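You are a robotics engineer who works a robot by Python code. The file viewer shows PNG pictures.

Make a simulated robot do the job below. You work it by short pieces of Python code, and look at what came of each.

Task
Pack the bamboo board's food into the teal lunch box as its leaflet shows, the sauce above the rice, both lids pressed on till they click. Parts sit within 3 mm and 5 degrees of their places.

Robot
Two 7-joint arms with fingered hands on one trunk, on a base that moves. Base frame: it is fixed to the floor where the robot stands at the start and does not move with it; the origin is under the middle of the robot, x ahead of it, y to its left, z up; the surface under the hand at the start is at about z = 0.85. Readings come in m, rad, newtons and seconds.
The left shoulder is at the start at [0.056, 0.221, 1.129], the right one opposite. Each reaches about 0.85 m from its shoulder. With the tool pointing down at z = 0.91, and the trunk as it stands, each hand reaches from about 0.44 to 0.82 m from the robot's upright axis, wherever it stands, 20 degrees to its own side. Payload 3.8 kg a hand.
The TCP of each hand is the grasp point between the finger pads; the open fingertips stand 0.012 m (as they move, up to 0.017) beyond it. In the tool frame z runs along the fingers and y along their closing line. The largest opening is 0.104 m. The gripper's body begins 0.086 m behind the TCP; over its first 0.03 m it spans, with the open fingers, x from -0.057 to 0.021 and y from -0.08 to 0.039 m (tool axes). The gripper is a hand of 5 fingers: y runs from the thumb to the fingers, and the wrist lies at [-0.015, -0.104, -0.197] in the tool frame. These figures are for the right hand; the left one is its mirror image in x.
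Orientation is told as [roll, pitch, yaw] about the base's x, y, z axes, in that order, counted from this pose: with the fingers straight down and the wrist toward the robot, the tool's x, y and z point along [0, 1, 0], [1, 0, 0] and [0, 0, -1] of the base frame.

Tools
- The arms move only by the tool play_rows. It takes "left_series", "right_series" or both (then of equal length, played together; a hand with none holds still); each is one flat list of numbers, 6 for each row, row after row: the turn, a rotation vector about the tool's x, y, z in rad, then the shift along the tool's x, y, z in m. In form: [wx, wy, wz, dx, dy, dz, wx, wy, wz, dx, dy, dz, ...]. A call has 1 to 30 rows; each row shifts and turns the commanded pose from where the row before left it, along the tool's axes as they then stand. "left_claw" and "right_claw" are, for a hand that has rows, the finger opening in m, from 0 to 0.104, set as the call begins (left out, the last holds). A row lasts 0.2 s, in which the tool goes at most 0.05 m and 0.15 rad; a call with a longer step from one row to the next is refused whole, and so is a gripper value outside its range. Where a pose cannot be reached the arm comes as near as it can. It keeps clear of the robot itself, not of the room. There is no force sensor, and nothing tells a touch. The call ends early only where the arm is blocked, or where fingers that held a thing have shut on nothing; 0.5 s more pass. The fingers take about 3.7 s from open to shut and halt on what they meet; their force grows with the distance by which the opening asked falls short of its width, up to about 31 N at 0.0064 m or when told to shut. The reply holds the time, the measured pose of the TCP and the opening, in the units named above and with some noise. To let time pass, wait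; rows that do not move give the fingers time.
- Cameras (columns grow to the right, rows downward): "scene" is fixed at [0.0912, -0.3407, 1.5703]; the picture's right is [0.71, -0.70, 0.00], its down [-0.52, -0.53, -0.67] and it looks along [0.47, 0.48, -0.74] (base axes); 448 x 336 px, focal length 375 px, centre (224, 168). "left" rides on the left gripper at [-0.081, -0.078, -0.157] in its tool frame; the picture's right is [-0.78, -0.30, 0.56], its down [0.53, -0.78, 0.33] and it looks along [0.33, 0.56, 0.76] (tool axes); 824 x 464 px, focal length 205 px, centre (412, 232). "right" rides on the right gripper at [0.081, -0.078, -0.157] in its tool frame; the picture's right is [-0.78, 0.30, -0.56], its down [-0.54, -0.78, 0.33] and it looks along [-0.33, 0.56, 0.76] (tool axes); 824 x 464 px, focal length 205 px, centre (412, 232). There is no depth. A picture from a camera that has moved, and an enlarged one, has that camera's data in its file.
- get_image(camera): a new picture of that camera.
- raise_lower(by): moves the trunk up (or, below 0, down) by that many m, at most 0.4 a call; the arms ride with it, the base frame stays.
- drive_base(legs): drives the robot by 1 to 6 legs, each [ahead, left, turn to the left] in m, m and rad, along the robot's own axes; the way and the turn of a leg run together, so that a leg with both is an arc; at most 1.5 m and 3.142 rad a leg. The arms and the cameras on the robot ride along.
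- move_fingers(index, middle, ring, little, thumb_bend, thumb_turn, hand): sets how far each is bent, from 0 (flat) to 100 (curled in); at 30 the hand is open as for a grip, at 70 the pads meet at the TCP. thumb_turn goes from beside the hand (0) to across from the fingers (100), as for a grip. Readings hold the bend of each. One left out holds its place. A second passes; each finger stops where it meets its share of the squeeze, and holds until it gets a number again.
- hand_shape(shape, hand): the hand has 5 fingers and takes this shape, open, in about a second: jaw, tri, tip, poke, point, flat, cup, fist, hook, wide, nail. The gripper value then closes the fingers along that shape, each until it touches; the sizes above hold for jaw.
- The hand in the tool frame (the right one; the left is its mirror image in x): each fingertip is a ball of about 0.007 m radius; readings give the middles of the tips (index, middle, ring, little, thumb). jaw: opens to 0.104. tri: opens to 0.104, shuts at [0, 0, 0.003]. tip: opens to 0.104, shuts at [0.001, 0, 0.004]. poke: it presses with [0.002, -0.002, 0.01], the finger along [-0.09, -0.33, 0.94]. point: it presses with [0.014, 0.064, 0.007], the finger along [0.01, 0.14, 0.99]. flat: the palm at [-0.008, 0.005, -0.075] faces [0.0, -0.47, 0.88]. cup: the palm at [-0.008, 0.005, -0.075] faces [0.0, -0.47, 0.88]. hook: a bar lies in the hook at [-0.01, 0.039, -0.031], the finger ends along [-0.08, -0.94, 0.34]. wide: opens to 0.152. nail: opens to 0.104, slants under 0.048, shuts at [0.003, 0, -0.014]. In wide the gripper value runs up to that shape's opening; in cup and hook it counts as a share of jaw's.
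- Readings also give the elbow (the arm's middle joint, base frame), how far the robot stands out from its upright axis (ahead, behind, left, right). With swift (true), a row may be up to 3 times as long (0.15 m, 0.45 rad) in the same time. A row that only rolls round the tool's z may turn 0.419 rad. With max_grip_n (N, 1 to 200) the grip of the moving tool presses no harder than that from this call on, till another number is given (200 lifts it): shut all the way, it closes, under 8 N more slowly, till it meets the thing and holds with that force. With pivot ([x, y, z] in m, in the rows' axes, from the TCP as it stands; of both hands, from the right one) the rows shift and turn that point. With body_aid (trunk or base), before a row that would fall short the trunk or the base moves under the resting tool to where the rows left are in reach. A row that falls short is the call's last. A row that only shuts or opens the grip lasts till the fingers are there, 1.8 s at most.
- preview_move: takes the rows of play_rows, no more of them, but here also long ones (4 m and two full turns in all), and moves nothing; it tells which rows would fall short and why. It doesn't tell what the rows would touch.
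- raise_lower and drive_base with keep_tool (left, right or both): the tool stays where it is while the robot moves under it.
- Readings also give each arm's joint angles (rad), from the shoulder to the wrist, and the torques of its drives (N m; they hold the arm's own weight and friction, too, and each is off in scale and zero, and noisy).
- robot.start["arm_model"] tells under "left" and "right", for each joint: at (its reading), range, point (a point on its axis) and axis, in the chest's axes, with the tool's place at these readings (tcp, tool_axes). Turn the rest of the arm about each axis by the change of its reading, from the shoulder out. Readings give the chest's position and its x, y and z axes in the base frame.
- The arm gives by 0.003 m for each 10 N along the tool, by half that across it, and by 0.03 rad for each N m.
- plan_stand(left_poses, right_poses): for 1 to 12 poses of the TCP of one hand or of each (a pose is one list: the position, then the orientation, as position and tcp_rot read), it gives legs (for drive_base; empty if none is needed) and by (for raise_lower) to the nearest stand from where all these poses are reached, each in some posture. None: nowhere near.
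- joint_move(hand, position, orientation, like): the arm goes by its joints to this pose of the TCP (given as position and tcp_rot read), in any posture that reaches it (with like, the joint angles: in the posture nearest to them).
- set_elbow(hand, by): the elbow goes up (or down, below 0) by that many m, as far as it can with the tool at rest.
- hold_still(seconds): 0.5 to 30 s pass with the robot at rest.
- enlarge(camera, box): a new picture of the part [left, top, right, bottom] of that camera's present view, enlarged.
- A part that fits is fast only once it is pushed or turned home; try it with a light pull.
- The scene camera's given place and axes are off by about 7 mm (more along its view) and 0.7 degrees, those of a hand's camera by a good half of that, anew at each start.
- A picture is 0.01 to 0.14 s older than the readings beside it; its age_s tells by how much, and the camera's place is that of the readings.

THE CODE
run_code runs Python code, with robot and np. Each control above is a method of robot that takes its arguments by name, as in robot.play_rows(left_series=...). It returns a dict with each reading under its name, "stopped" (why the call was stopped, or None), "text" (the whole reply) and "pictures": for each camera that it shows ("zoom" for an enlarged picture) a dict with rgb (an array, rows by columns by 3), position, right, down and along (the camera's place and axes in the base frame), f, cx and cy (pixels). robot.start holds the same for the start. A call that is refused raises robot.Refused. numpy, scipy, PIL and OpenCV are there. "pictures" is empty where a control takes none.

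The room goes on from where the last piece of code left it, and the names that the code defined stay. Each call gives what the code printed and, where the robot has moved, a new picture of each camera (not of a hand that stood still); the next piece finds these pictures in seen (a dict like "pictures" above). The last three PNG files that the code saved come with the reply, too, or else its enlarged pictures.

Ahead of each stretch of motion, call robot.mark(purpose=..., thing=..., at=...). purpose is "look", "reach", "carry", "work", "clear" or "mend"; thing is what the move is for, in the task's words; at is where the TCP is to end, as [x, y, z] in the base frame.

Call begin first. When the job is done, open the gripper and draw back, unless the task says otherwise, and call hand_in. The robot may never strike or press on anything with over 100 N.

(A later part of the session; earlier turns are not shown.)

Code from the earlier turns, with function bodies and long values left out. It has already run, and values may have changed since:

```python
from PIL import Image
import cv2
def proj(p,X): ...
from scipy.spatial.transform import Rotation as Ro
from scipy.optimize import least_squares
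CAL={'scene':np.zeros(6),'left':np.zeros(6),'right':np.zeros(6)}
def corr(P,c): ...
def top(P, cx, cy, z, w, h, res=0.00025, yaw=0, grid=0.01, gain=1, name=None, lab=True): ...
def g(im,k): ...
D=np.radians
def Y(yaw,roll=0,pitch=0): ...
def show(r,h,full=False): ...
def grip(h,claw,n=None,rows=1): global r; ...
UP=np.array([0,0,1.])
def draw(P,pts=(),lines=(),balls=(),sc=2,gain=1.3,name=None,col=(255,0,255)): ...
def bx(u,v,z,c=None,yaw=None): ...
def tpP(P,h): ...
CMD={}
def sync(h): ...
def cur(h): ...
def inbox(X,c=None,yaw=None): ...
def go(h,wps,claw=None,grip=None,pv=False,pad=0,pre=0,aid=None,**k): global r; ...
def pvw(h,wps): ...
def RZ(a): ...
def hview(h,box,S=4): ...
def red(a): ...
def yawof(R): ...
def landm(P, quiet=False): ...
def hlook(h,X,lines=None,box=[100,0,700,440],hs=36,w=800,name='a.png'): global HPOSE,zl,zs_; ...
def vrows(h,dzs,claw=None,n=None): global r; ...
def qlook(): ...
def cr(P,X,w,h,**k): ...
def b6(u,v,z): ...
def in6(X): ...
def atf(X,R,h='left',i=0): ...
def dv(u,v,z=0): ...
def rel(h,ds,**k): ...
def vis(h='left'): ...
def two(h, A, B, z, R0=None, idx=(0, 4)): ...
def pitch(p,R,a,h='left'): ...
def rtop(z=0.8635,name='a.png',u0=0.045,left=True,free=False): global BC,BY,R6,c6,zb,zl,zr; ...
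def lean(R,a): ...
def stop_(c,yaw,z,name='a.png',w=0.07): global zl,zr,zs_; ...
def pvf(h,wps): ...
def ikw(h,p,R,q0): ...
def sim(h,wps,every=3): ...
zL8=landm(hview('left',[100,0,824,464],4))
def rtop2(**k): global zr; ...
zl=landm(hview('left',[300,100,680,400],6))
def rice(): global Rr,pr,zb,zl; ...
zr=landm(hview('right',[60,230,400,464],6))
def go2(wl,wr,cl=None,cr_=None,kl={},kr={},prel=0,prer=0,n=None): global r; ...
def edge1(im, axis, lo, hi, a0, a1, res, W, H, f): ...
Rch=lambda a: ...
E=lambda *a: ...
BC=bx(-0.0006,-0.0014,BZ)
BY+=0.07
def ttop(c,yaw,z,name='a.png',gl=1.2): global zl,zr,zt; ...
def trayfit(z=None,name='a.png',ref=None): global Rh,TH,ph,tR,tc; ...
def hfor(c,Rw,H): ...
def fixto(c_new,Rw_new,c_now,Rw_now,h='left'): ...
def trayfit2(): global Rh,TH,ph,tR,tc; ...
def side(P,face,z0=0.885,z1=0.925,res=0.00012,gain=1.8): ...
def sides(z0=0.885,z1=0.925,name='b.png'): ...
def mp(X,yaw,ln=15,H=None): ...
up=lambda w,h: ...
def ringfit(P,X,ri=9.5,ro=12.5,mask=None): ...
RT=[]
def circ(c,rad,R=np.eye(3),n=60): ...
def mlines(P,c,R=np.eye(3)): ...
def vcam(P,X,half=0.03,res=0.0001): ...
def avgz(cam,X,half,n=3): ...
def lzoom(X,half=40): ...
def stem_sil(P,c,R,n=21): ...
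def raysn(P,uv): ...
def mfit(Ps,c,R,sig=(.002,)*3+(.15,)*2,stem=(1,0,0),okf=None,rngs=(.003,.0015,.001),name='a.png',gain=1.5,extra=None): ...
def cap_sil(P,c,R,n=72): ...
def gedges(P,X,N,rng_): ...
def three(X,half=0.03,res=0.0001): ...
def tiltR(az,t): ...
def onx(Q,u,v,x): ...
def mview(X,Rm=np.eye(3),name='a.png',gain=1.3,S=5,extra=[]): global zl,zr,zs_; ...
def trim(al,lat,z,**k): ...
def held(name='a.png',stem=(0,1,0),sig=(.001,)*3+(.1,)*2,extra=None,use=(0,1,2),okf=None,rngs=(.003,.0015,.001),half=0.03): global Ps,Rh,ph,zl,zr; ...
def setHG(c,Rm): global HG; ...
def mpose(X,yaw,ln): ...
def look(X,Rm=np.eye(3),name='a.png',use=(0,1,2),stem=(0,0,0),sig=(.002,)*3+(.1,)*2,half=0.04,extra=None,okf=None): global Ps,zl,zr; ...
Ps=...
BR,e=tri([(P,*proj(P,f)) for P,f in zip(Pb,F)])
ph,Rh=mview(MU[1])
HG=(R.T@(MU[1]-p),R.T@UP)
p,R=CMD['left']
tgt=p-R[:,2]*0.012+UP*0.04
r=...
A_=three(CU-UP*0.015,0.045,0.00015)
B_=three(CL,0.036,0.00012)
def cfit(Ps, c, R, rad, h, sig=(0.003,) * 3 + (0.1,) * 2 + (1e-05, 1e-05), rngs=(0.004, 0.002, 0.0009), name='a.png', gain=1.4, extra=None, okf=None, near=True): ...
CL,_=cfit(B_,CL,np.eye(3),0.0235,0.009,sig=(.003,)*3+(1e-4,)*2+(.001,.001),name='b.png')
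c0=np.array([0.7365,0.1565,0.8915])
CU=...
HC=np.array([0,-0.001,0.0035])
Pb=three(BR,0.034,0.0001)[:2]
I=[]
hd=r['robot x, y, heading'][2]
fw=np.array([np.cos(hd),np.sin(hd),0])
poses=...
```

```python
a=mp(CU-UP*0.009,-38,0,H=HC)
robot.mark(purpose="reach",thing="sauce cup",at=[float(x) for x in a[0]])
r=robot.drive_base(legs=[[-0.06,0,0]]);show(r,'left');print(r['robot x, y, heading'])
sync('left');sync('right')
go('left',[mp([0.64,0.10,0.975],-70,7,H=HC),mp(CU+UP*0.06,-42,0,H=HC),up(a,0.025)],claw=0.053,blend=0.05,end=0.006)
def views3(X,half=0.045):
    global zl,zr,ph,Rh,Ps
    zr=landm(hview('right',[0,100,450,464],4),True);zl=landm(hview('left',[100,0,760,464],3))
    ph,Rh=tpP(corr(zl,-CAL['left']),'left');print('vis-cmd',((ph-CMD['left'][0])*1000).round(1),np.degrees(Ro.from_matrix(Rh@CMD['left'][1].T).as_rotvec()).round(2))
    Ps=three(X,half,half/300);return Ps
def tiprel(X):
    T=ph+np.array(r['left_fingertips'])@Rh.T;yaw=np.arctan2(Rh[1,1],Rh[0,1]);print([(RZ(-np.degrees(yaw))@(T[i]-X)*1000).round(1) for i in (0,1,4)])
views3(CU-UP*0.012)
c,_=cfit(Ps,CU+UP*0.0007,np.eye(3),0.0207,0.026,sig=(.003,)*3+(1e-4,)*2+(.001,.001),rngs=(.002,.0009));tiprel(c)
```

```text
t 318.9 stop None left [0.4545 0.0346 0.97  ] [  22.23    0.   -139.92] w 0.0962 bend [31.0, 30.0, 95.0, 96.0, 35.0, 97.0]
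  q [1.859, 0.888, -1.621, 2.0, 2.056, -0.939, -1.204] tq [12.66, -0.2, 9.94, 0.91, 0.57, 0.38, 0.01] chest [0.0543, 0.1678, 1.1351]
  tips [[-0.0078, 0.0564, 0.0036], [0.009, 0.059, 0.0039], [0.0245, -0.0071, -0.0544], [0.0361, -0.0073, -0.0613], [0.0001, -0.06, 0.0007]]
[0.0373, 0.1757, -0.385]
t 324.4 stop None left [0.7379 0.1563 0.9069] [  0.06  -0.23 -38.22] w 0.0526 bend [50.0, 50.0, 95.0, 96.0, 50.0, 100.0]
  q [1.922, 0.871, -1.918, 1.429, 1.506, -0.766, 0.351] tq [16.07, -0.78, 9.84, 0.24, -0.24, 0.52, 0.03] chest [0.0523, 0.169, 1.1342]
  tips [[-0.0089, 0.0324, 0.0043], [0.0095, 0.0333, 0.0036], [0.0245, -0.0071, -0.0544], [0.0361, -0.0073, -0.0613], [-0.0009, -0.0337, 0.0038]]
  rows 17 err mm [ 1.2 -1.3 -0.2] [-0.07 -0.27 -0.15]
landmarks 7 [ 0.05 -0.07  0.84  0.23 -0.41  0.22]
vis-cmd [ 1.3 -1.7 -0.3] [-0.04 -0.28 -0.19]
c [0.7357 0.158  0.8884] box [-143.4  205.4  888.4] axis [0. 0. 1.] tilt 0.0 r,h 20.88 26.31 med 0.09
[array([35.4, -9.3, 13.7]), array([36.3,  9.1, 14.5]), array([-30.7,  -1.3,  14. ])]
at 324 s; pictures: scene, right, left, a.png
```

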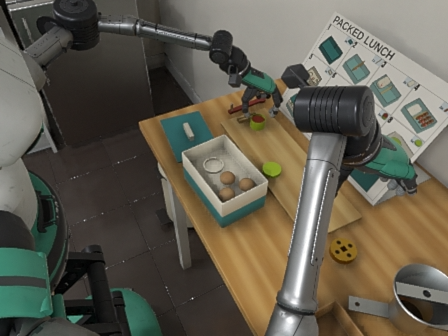

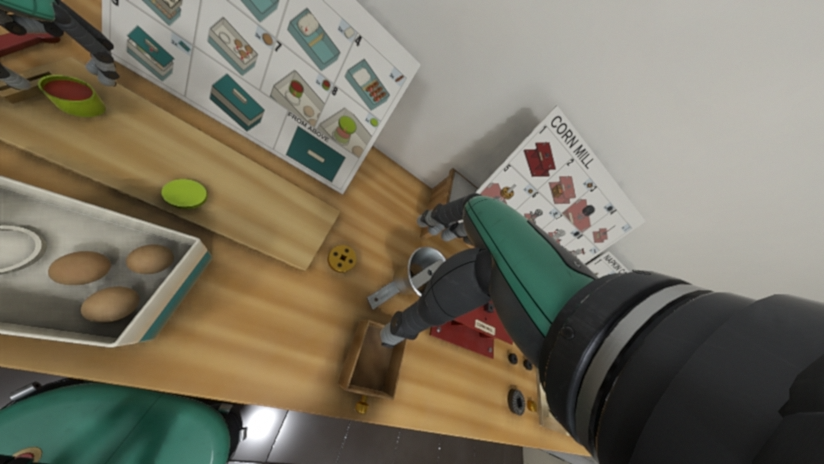

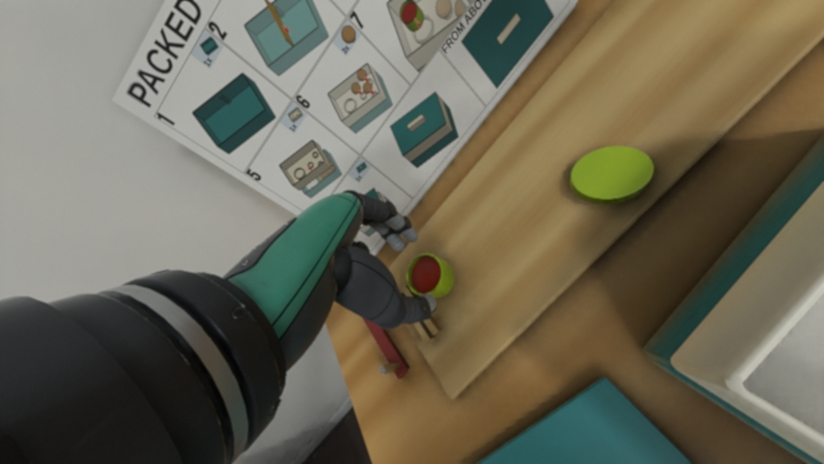

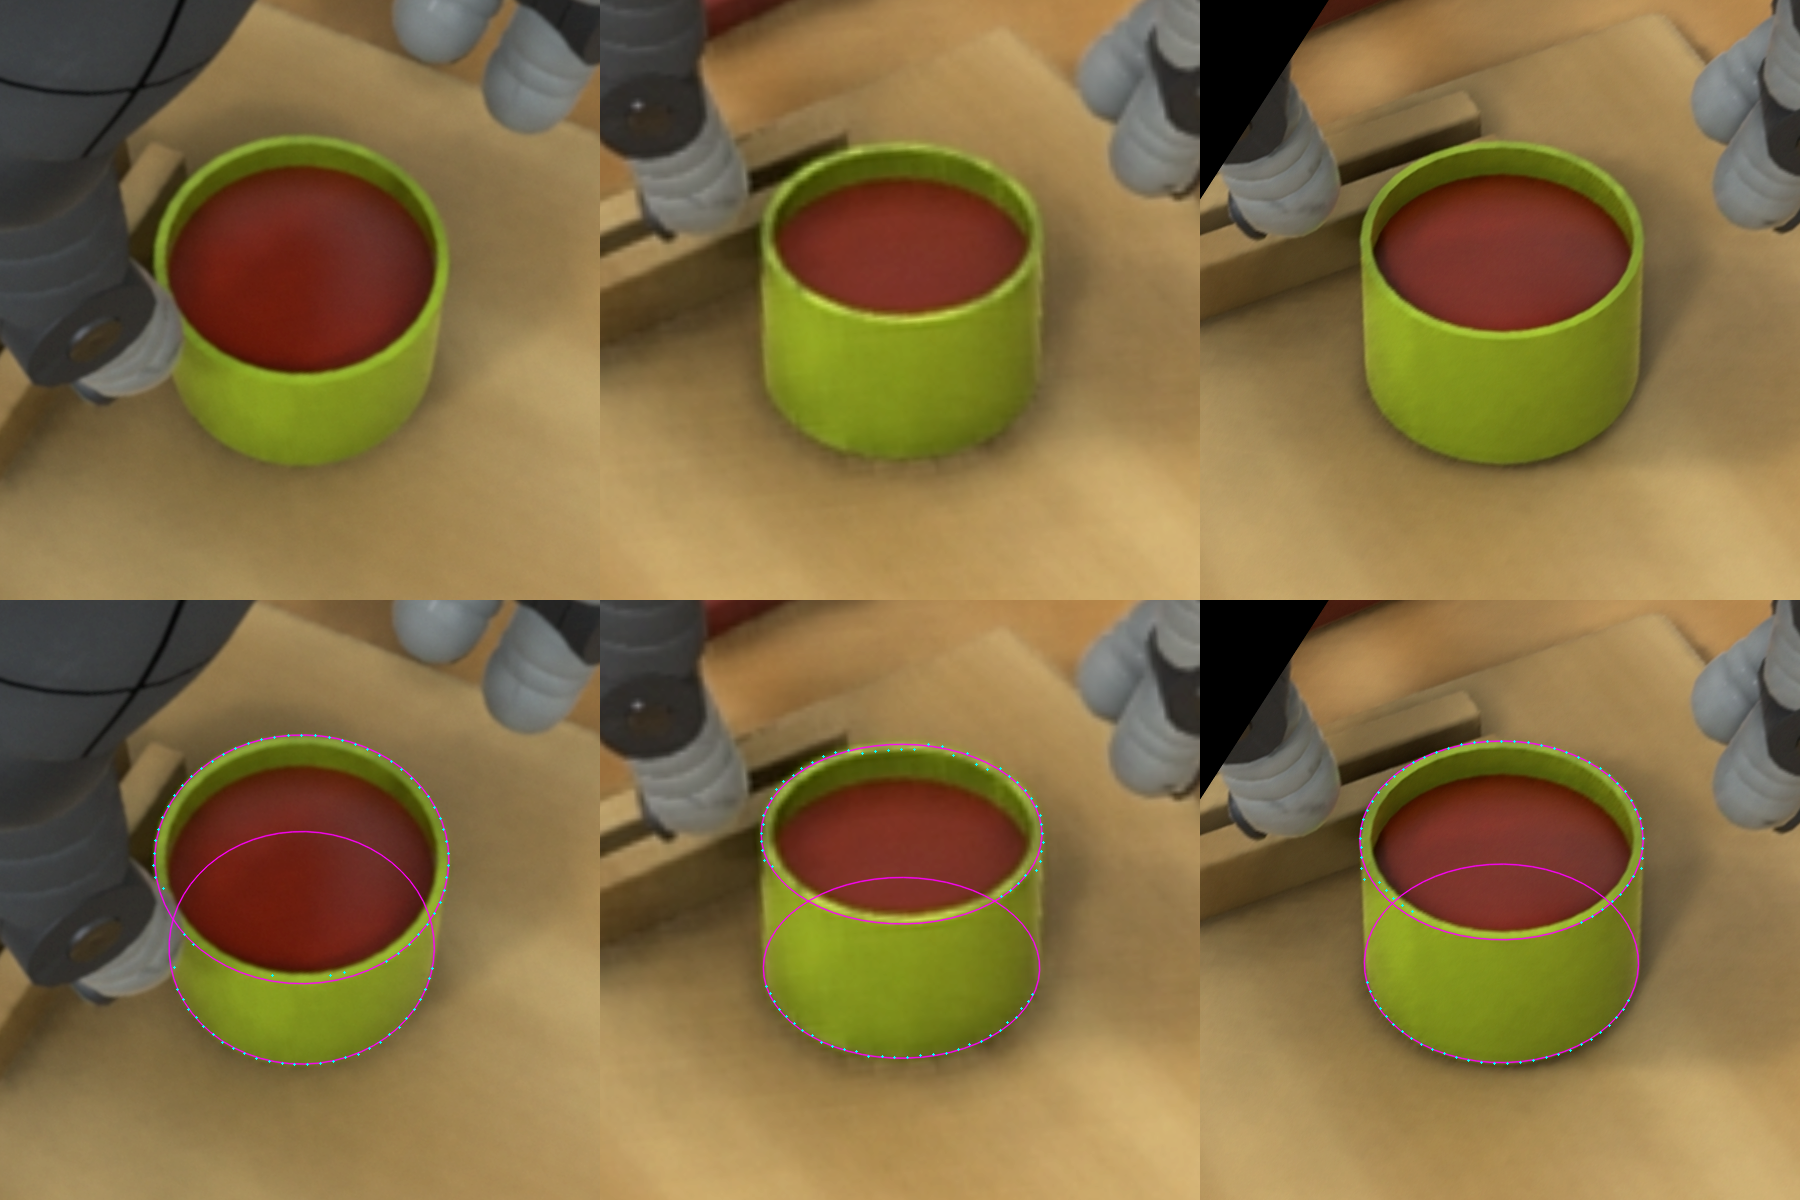

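```python
CU=c
trim(-3.2,0.4,-23.3)
views3(CU-UP*0.012);tiprel(CU)
grip('left',0.034,6)
views3(CU-UP*0.012)
c,Rc=cfit(Ps,CU,np.eye(3),0.0209,0.0262,sig=(.002,)*3+(.05,)*2+(1e-5,1e-5),rngs=(.002,.0009));tiprel(c)
```

```text
t 325.4 stop None left [0.7346 0.1602 0.8823] [  0.17  -0.23 -38.22] w 0.0526 bend [50.0, 50.0, 95.0, 96.0, 50.0, 100.0]
  q [1.909, 0.876, -1.963, 1.442, 1.489, -0.712, 0.372] tq [15.64, -1.53, 9.35, -0.22, -0.18, 0.6, 0.08] chest [0.0535, 0.1689, 1.134]
  tips [[-0.0089, 0.0324, 0.0043], [0.0095, 0.0333, 0.0036], [0.0245, -0.0071, -0.0544], [0.0361, -0.0073, -0.0613], [-0.0009, -0.0337, 0.0038]]
  rows 4 err mm [ 0.3  0.5 -0.5] [-0.02 -0.25 -0.24]
landmarks 5 [ 0.66  0.25  0.66  0.15 -0.92  0.16]
vis-cmd [ 0.6 -0.5 -0.4] [-0.03 -0.26 -0.29]
[array([30.9, -8.4, -9.7]), array([31.8, 10. , -8.9]), array([-35.2,  -0.4,  -9.4])]
t 326.8 stop None left [0.7346 0.1602 0.8826] [  0.17  -0.23 -38.22] w 0.0375 bend [57.0, 57.0, 98.0, 99.0, 55.0, 100.0]
  q [1.911, 0.876, -1.962, 1.442, 1.487, -0.712, 0.374] tq [15.71, -0.71, 9.8, -0.04, -0.16, 0.51, 0.07] chest [0.0535, 0.1689, 1.134]
  tips [[-0.0089, 0.0238, 0.0037], [0.009, 0.0243, 0.0026], [0.0249, -0.0073, -0.0602], [0.036, -0.0083, -0.0657], [-0.0005, -0.0271, 0.0021]]
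landmarks 5 [ 0.61  0.17  0.55  0.09 -0.8   0.15]
vis-cmd [ 0.6 -0.4 -0.1] [-0.03 -0.27 -0.27]
c [0.7349 0.1597 0.8883] box [-144.9  204.2  888.3] axis [0.002 0.014 1.   ] tilt 0.8 r,h 20.9 26.2 med 0.13
[array([23.9, -9.2, -8.8]), array([24.4,  8.7, -7.6]), array([-27. ,  -0.8,  -7.3])]
at 327 s; pictures: scene, left, a.png
```

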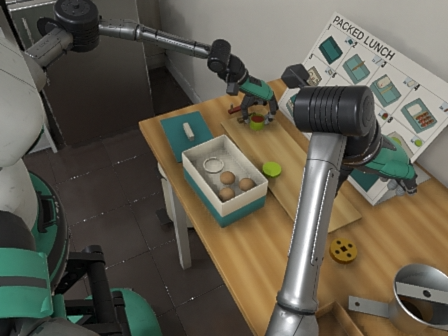

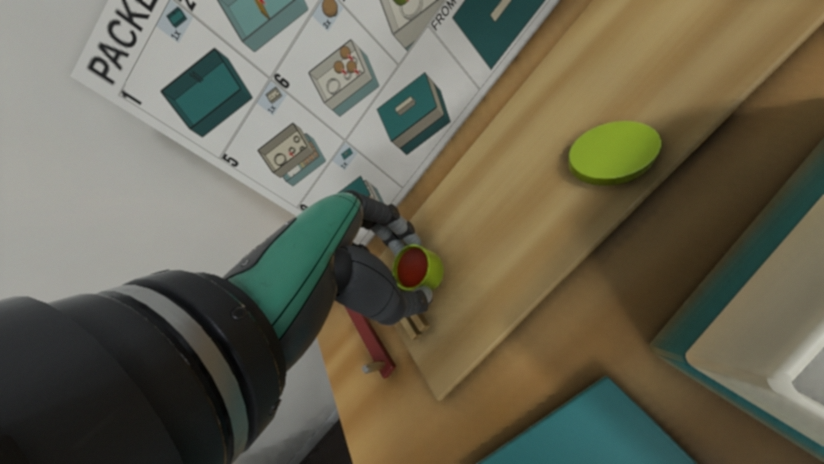

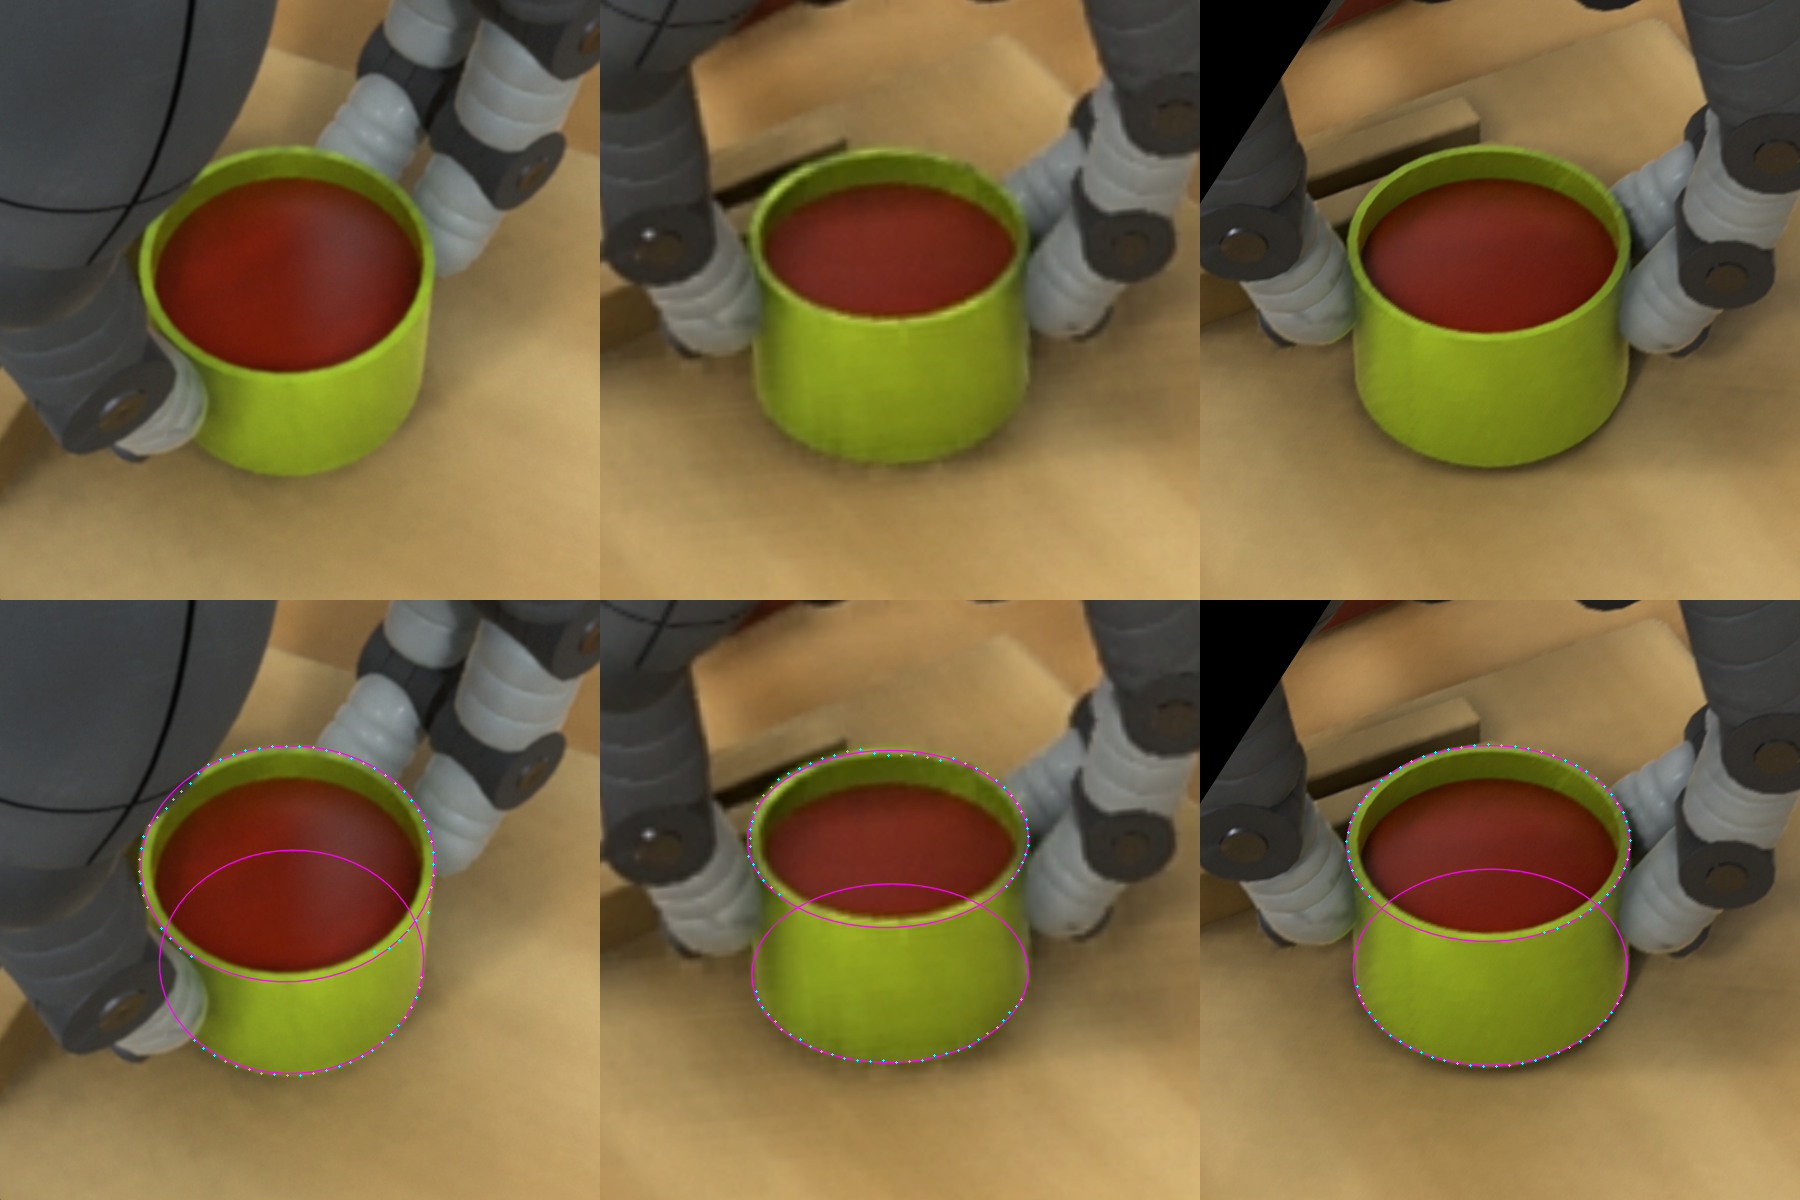

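```python
setHG(c,Rc)
CT=np.r_[BR[:2],0.9008+0.0262]
b=mpose(CT,-38,0)
robot.mark(purpose="carry",thing="sauce cup",at=[float(x) for x in b[0]])
go('left',[up(CMD['left'],0.016)],first=0.005,end=0.015)
def cheld(rad,h,extra=None,use=(0,1,2),name='a.png',rngs=(.002,.0009),half=0.045,sigt=0.05):
    p,R=cur('left');views3(p+R@HG[0]-UP*h/2,half);a=Rh@HG[1];R0=tiltR(np.degrees(np.arctan2(a[1],a[0])),np.degrees(np.arccos(min(1,a[2]))))
    c,Rc=cfit([Ps[i] for i in use],ph+Rh@HG[0],R0,rad,h,sig=(.0015,)*3+(sigt,)*2+(1e-5,1e-5),rngs=rngs,extra=extra,name=name)
    print('in hand',(Rh.T@(c-ph)*1000).round(1),'was',(HG[0]*1000).round(1),'bottom',inbox(c-Rc[:,2]*h).round(1));return c,Rc
c,Rc=cheld(0.0209,0.0262)
```

```text
t 327.8 stop None left [0.7332 0.1595 0.9001] [  0.17  -0.34 -38.22] w 0.0371 bend [57.0, 57.0, 100.0, 100.0, 55.0, 100.0]
  q [1.932, 0.885, -1.944, 1.452, 1.499, -0.747, 0.365] tq [15.45, -1.87, 9.9, -0.37, -0.09, 0.44, 0.02] chest [0.0533, 0.169, 1.1341]
  tips [[-0.0089, 0.0238, 0.0037], [0.0084, 0.0245, 0.0037], [0.0255, -0.0058, -0.0633], [0.0373, -0.0062, -0.069], [-0.0005, -0.0271, 0.0021]]
  rows 3 err mm [-0.3 -0.   0.4] [-0.07 -0.37 -0.14]
landmarks 6 [ 0.04  0.06  0.3   0.1  -0.47  0.32]
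vis-cmd [-0.  -0.5  0.2] [-0.06 -0.37 -0.16]
c [0.7344 0.1598 0.9045] box [-144.9  203.7  904.5] axis [0.039 0.044 0.998] tilt 3.3 r,h 20.9 26.2 med 0.14
in hand [ 0.6 -0.1 -4.9] was [ 0.3 -0.1 -5.1] bottom [-143.5  203.   878.3]
at 328 s; pictures: scene, left, a.png
```

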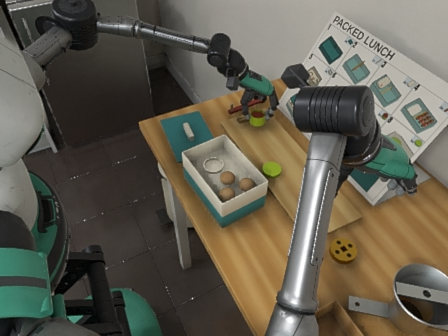

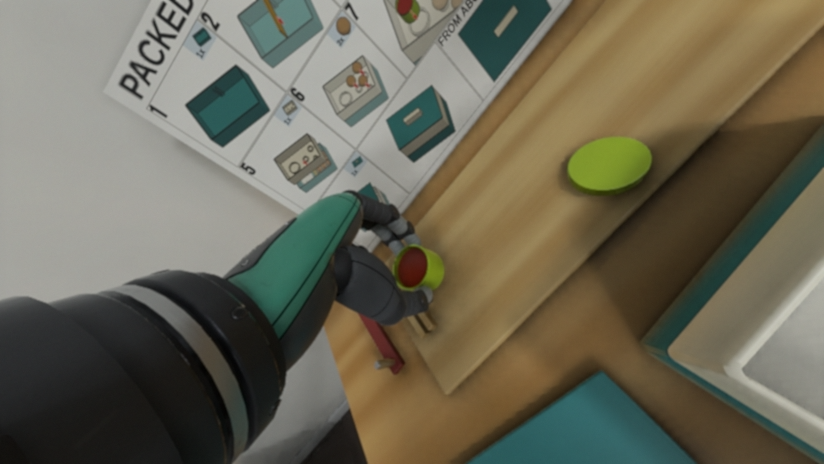

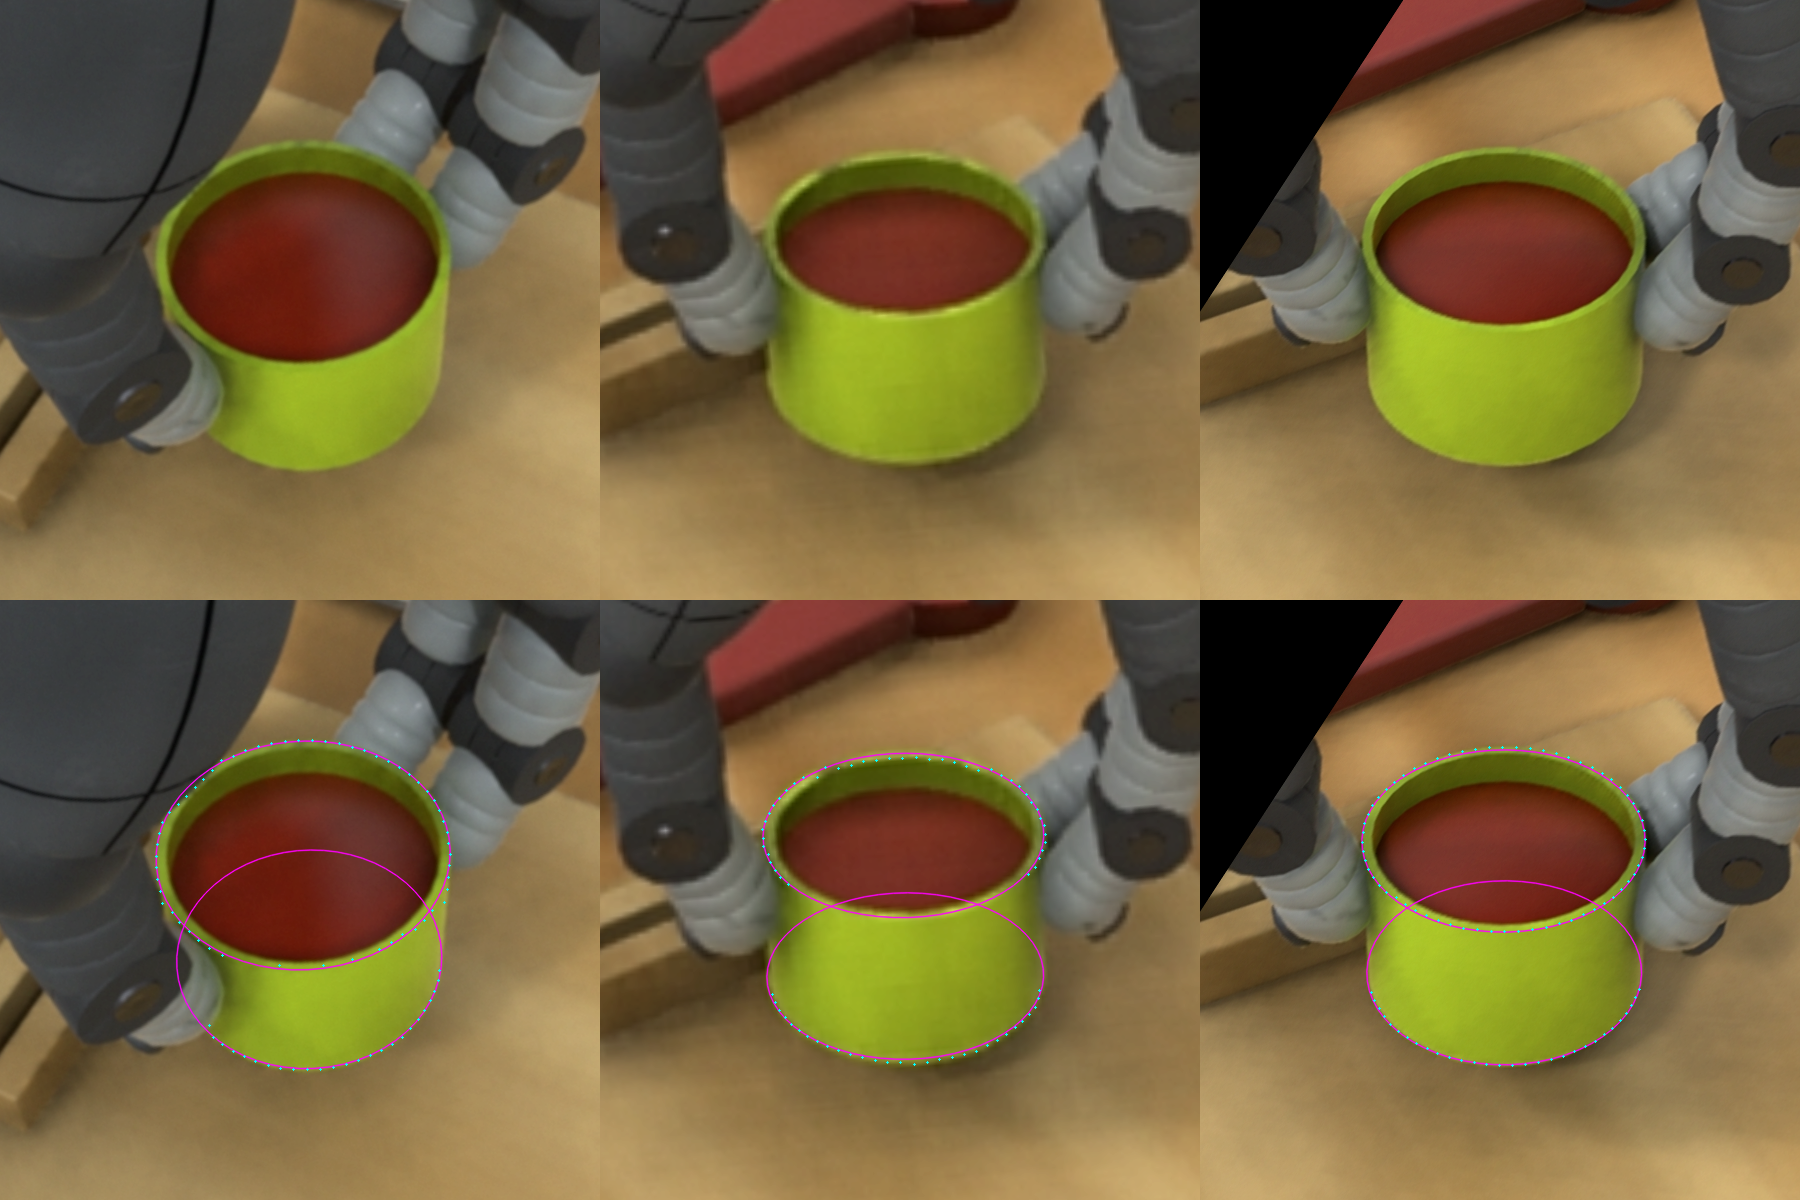

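```python
setHG(c,Rc)
b=mpose(CT,-36,0)
go('left',[mpose(bx(-0.105,0.125,0.985),-37,0),up(b,0.06),up(b,0.013)],blend=0.03,first=0.008,end=0.006,step=0.03)
rg=[circ(BR,0.0214)]
c,Rc=cheld(0.0209,0.0262,extra=rg);print(inbox(BR))
```

```text
t 331.1 stop None left [0.5134 0.1101 0.9346] [  3.55  -0.46 -36.04] w 0.0363 bend [57.0, 58.0, 100.0, 100.0, 55.0, 100.0]
  q [2.15, 0.96, -1.99, 2.274, 1.063, -1.117, 1.204] tq [11.64, -1.22, 8.95, 0.45, -0.61, 0.05, 0.02] chest [0.0519, 0.1688, 1.1349]
  tips [[-0.0089, 0.0238, 0.0037], [0.0088, 0.024, 0.0024], [0.0245, -0.0055, -0.065], [0.0372, -0.0056, -0.0706], [-0.0005, -0.0271, 0.0021]]
  rows 15 err mm [-0.   1.6 -0.9] [ 0.03  0.09 -0.08]
landmarks 18 [ 1.13 -0.06  0.75 -0.23 -0.42 -0.45]
vis-cmd [ 0.1  1.2 -0.2] [ 0.01  0.05 -0.15]
c [0.5132 0.1101 0.9396] box [-45.5  -0.1 939.6] axis [-0.036 -0.029  0.999] tilt 2.7 r,h 20.9 26.2 med 0.1
in hand [ 0.2 -0.6 -4.8] was [ 0.6 -0.1 -4.9] bottom [-46.4   0.6 913.5]
[-44.5069   0.6537 906.8954]
at 331 s; pictures: scene, left, a.png
```

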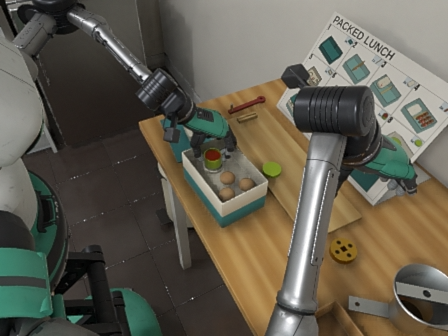

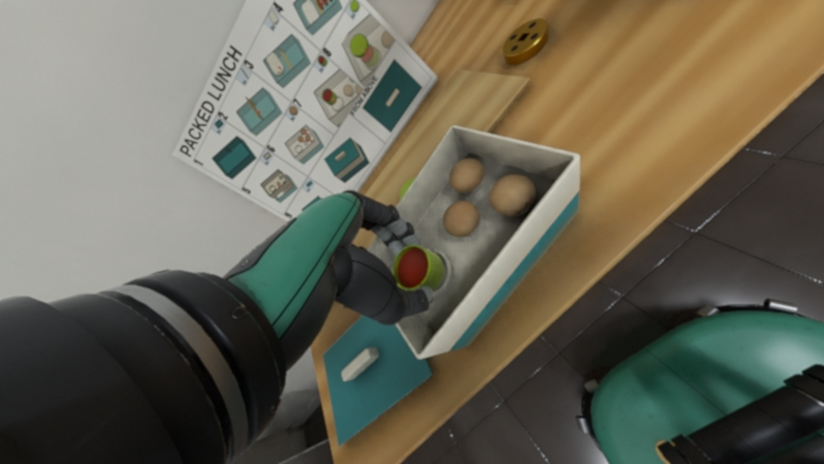

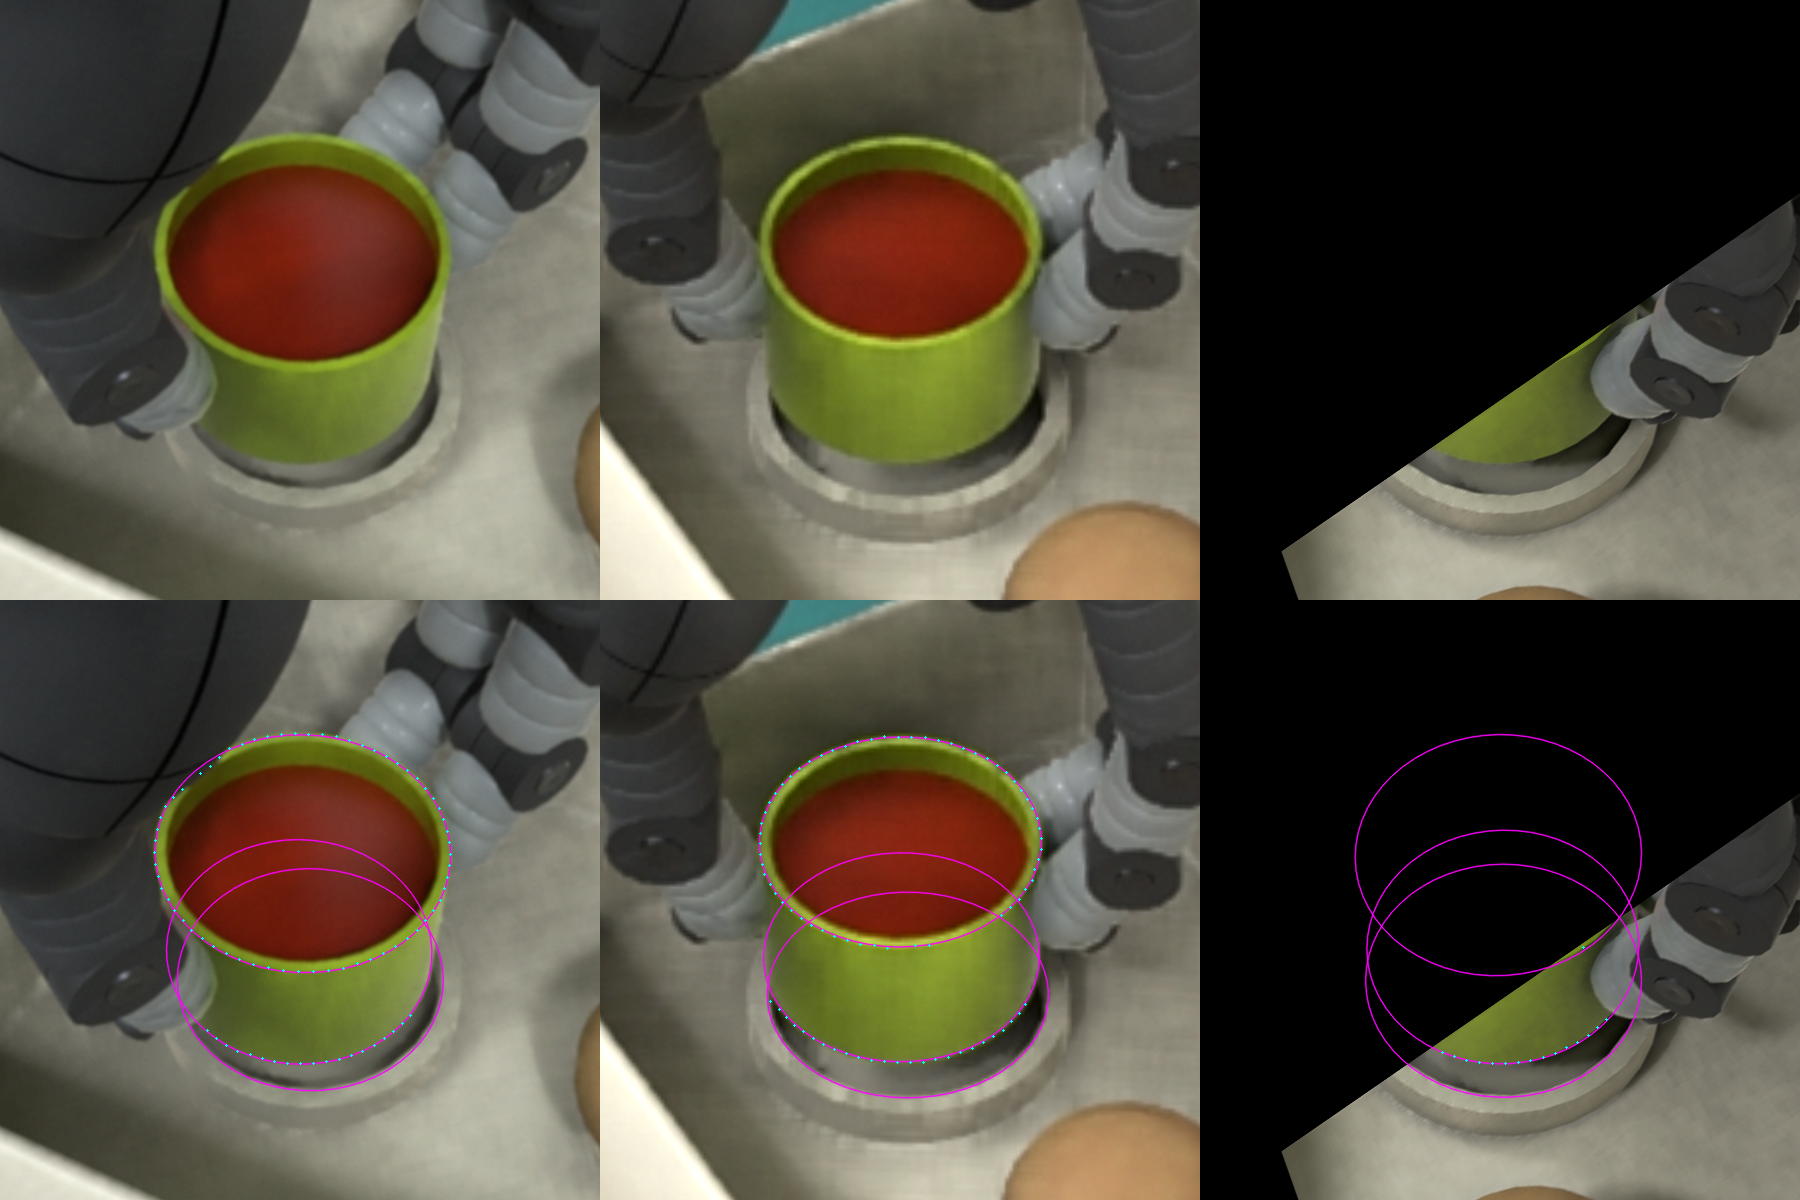

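```python
setHG(c,Rc)
def lev(Rc): 
    a=Rc[:,2];return tiltR(np.degrees(np.arctan2(a[1],a[0])),np.degrees(np.arccos(min(1,a[2]))))
w=fixto(np.r_[BR[:2],0.9087]+dv(-0.5,0),np.eye(3),c-Rc[:,2]*0.0262,lev(Rc))
go('left',[w],first=0.004,end=0.003)
c,Rc=cheld(0.0209,0.0262,extra=rg,half=0.036)
```

```text
t 331.7 stop None left [0.5145 0.1088 0.9308] [  1.03  -0.06 -36.1 ] w 0.0363 bend [57.0, 58.0, 100.0, 100.0, 55.0, 100.0]
  q [2.133, 0.979, -1.986, 2.264, 1.077, -1.08, 1.194] tq [11.49, -1.0, 9.59, 0.19, -0.55, 0.15, 0.03] chest [0.0518, 0.1691, 1.1349]
  tips [[-0.0089, 0.0238, 0.0037], [0.0088, 0.024, 0.0024], [0.0245, -0.0055, -0.065], [0.0372, -0.0056, -0.0706], [-0.0005, -0.0271, 0.0021]]
  rows 2 err mm [0.3 0.4 0.6] [-0.08 -0.28 -0.09]
landmarks 18 [-0.32  0.07  1.86 -0.35  0.03 -0.18]
vis-cmd [0.4 0.7 0.9] [ 0.   -0.28 -0.16]
c [0.514  0.1089 0.9364] box [-44.6   1.  936.4] axis [-0.002  0.004  1.   ] tilt 0.2 r,h 20.9 26.2 med 0.09
in hand [ 0.1 -0.6 -5.1] was [ 0.2 -0.6 -4.8] bottom [-44.5   1.1 910.2]
at 332 s; pictures: scene, left, a.png
```

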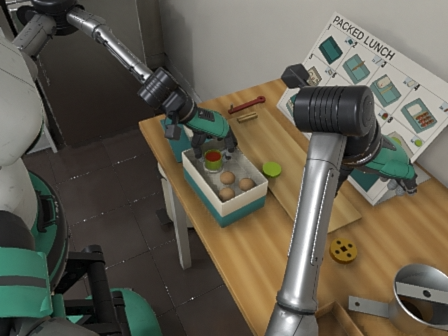

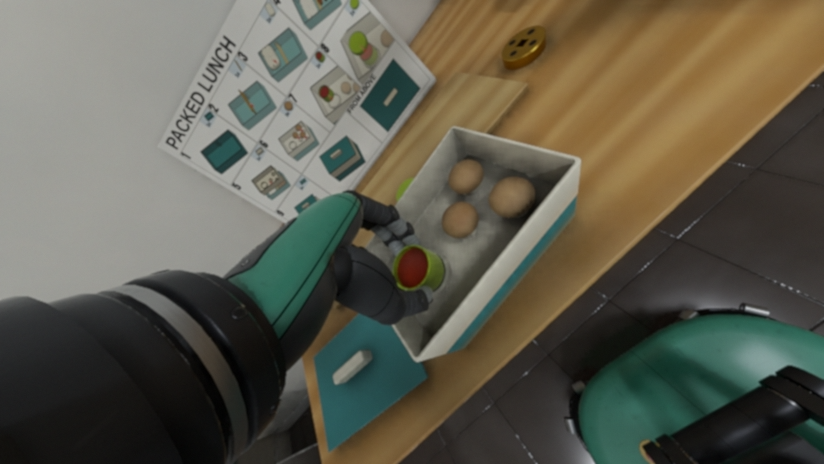

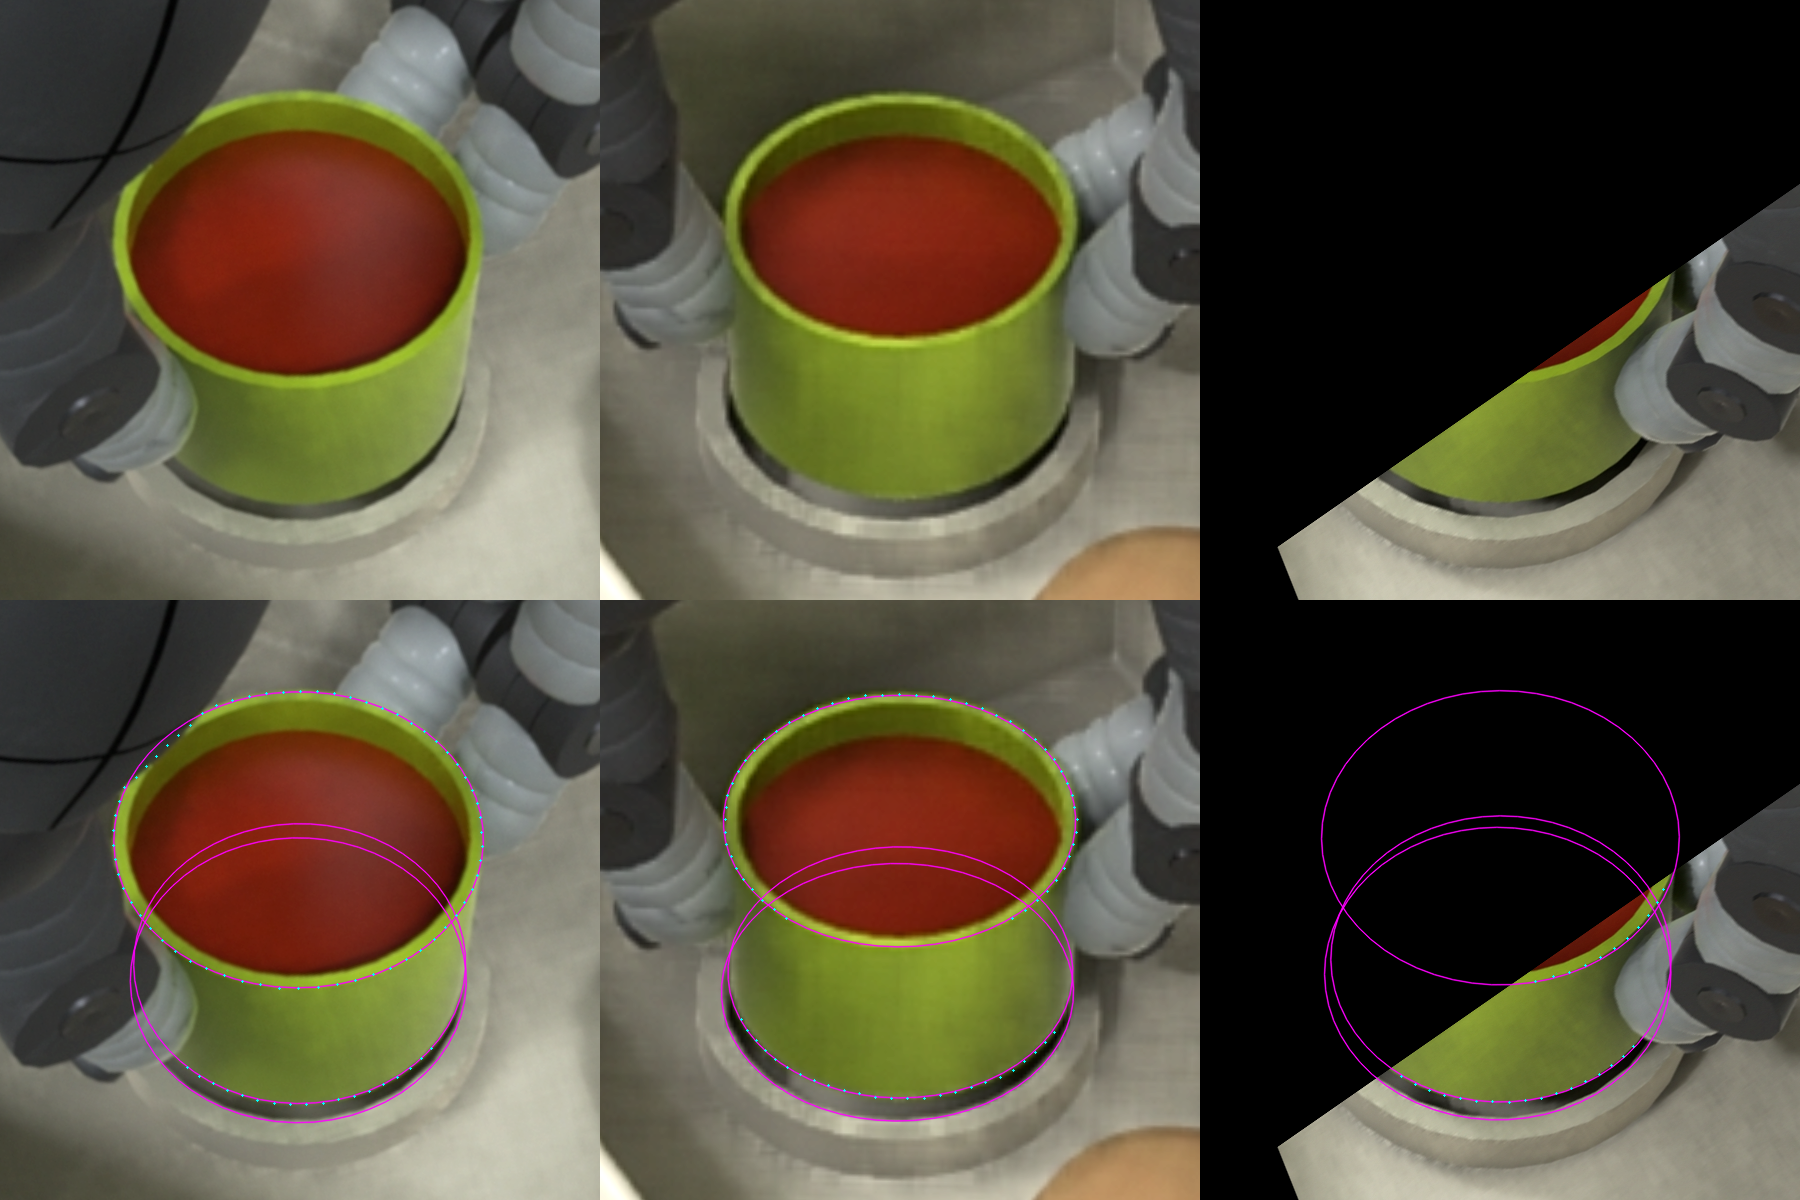

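```python
setHG(c,Rc)
rel('left',[(-0.2,-0.5,-2.0),(0,-0.1,-3.5)],first=0.003,end=0.003,blend=0.0005)
c,Rc=cheld(0.0209,0.0262,extra=rg,half=0.036)
```

```text
t 332.5 stop None left [0.5143 0.1082 0.9262] [  1.03  -0.06 -36.1 ] w 0.0363 bend [57.0, 58.0, 100.0, 100.0, 55.0, 100.0]
  q [2.121, 0.977, -1.991, 2.262, 1.059, -1.073, 1.203] tq [11.1, -1.73, 8.81, 0.15, -0.7, 0.12, 0.05] chest [0.0517, 0.1688, 1.1349]
  tips [[-0.0089, 0.0238, 0.0037], [0.0088, 0.024, 0.0024], [0.0245, -0.0055, -0.065], [0.0372, -0.0056, -0.0706], [-0.0005, -0.0271, 0.0021]]
  rows 3 err mm [0.8 0.  1.3] [-0.04 -0.23 -0.09]
landmarks 18 [-0.34 -0.03  1.12 -0.29 -0.08  0.36]
vis-cmd [1.3 0.1 1.2] [ 0.02 -0.22 -0.12]
c [0.5144 0.1087 0.932 ] box [-44.4   1.5 932. ] axis [ 0.035 -0.014  0.999] tilt 2.2 r,h 20.61 26.2 med 0.14
in hand [ 0.1 -0.5 -6. ] was [ 0.1 -0.6 -5.1] bottom [-44.5   0.5 905.8]
at 333 s; pictures: scene, left, a.png
```

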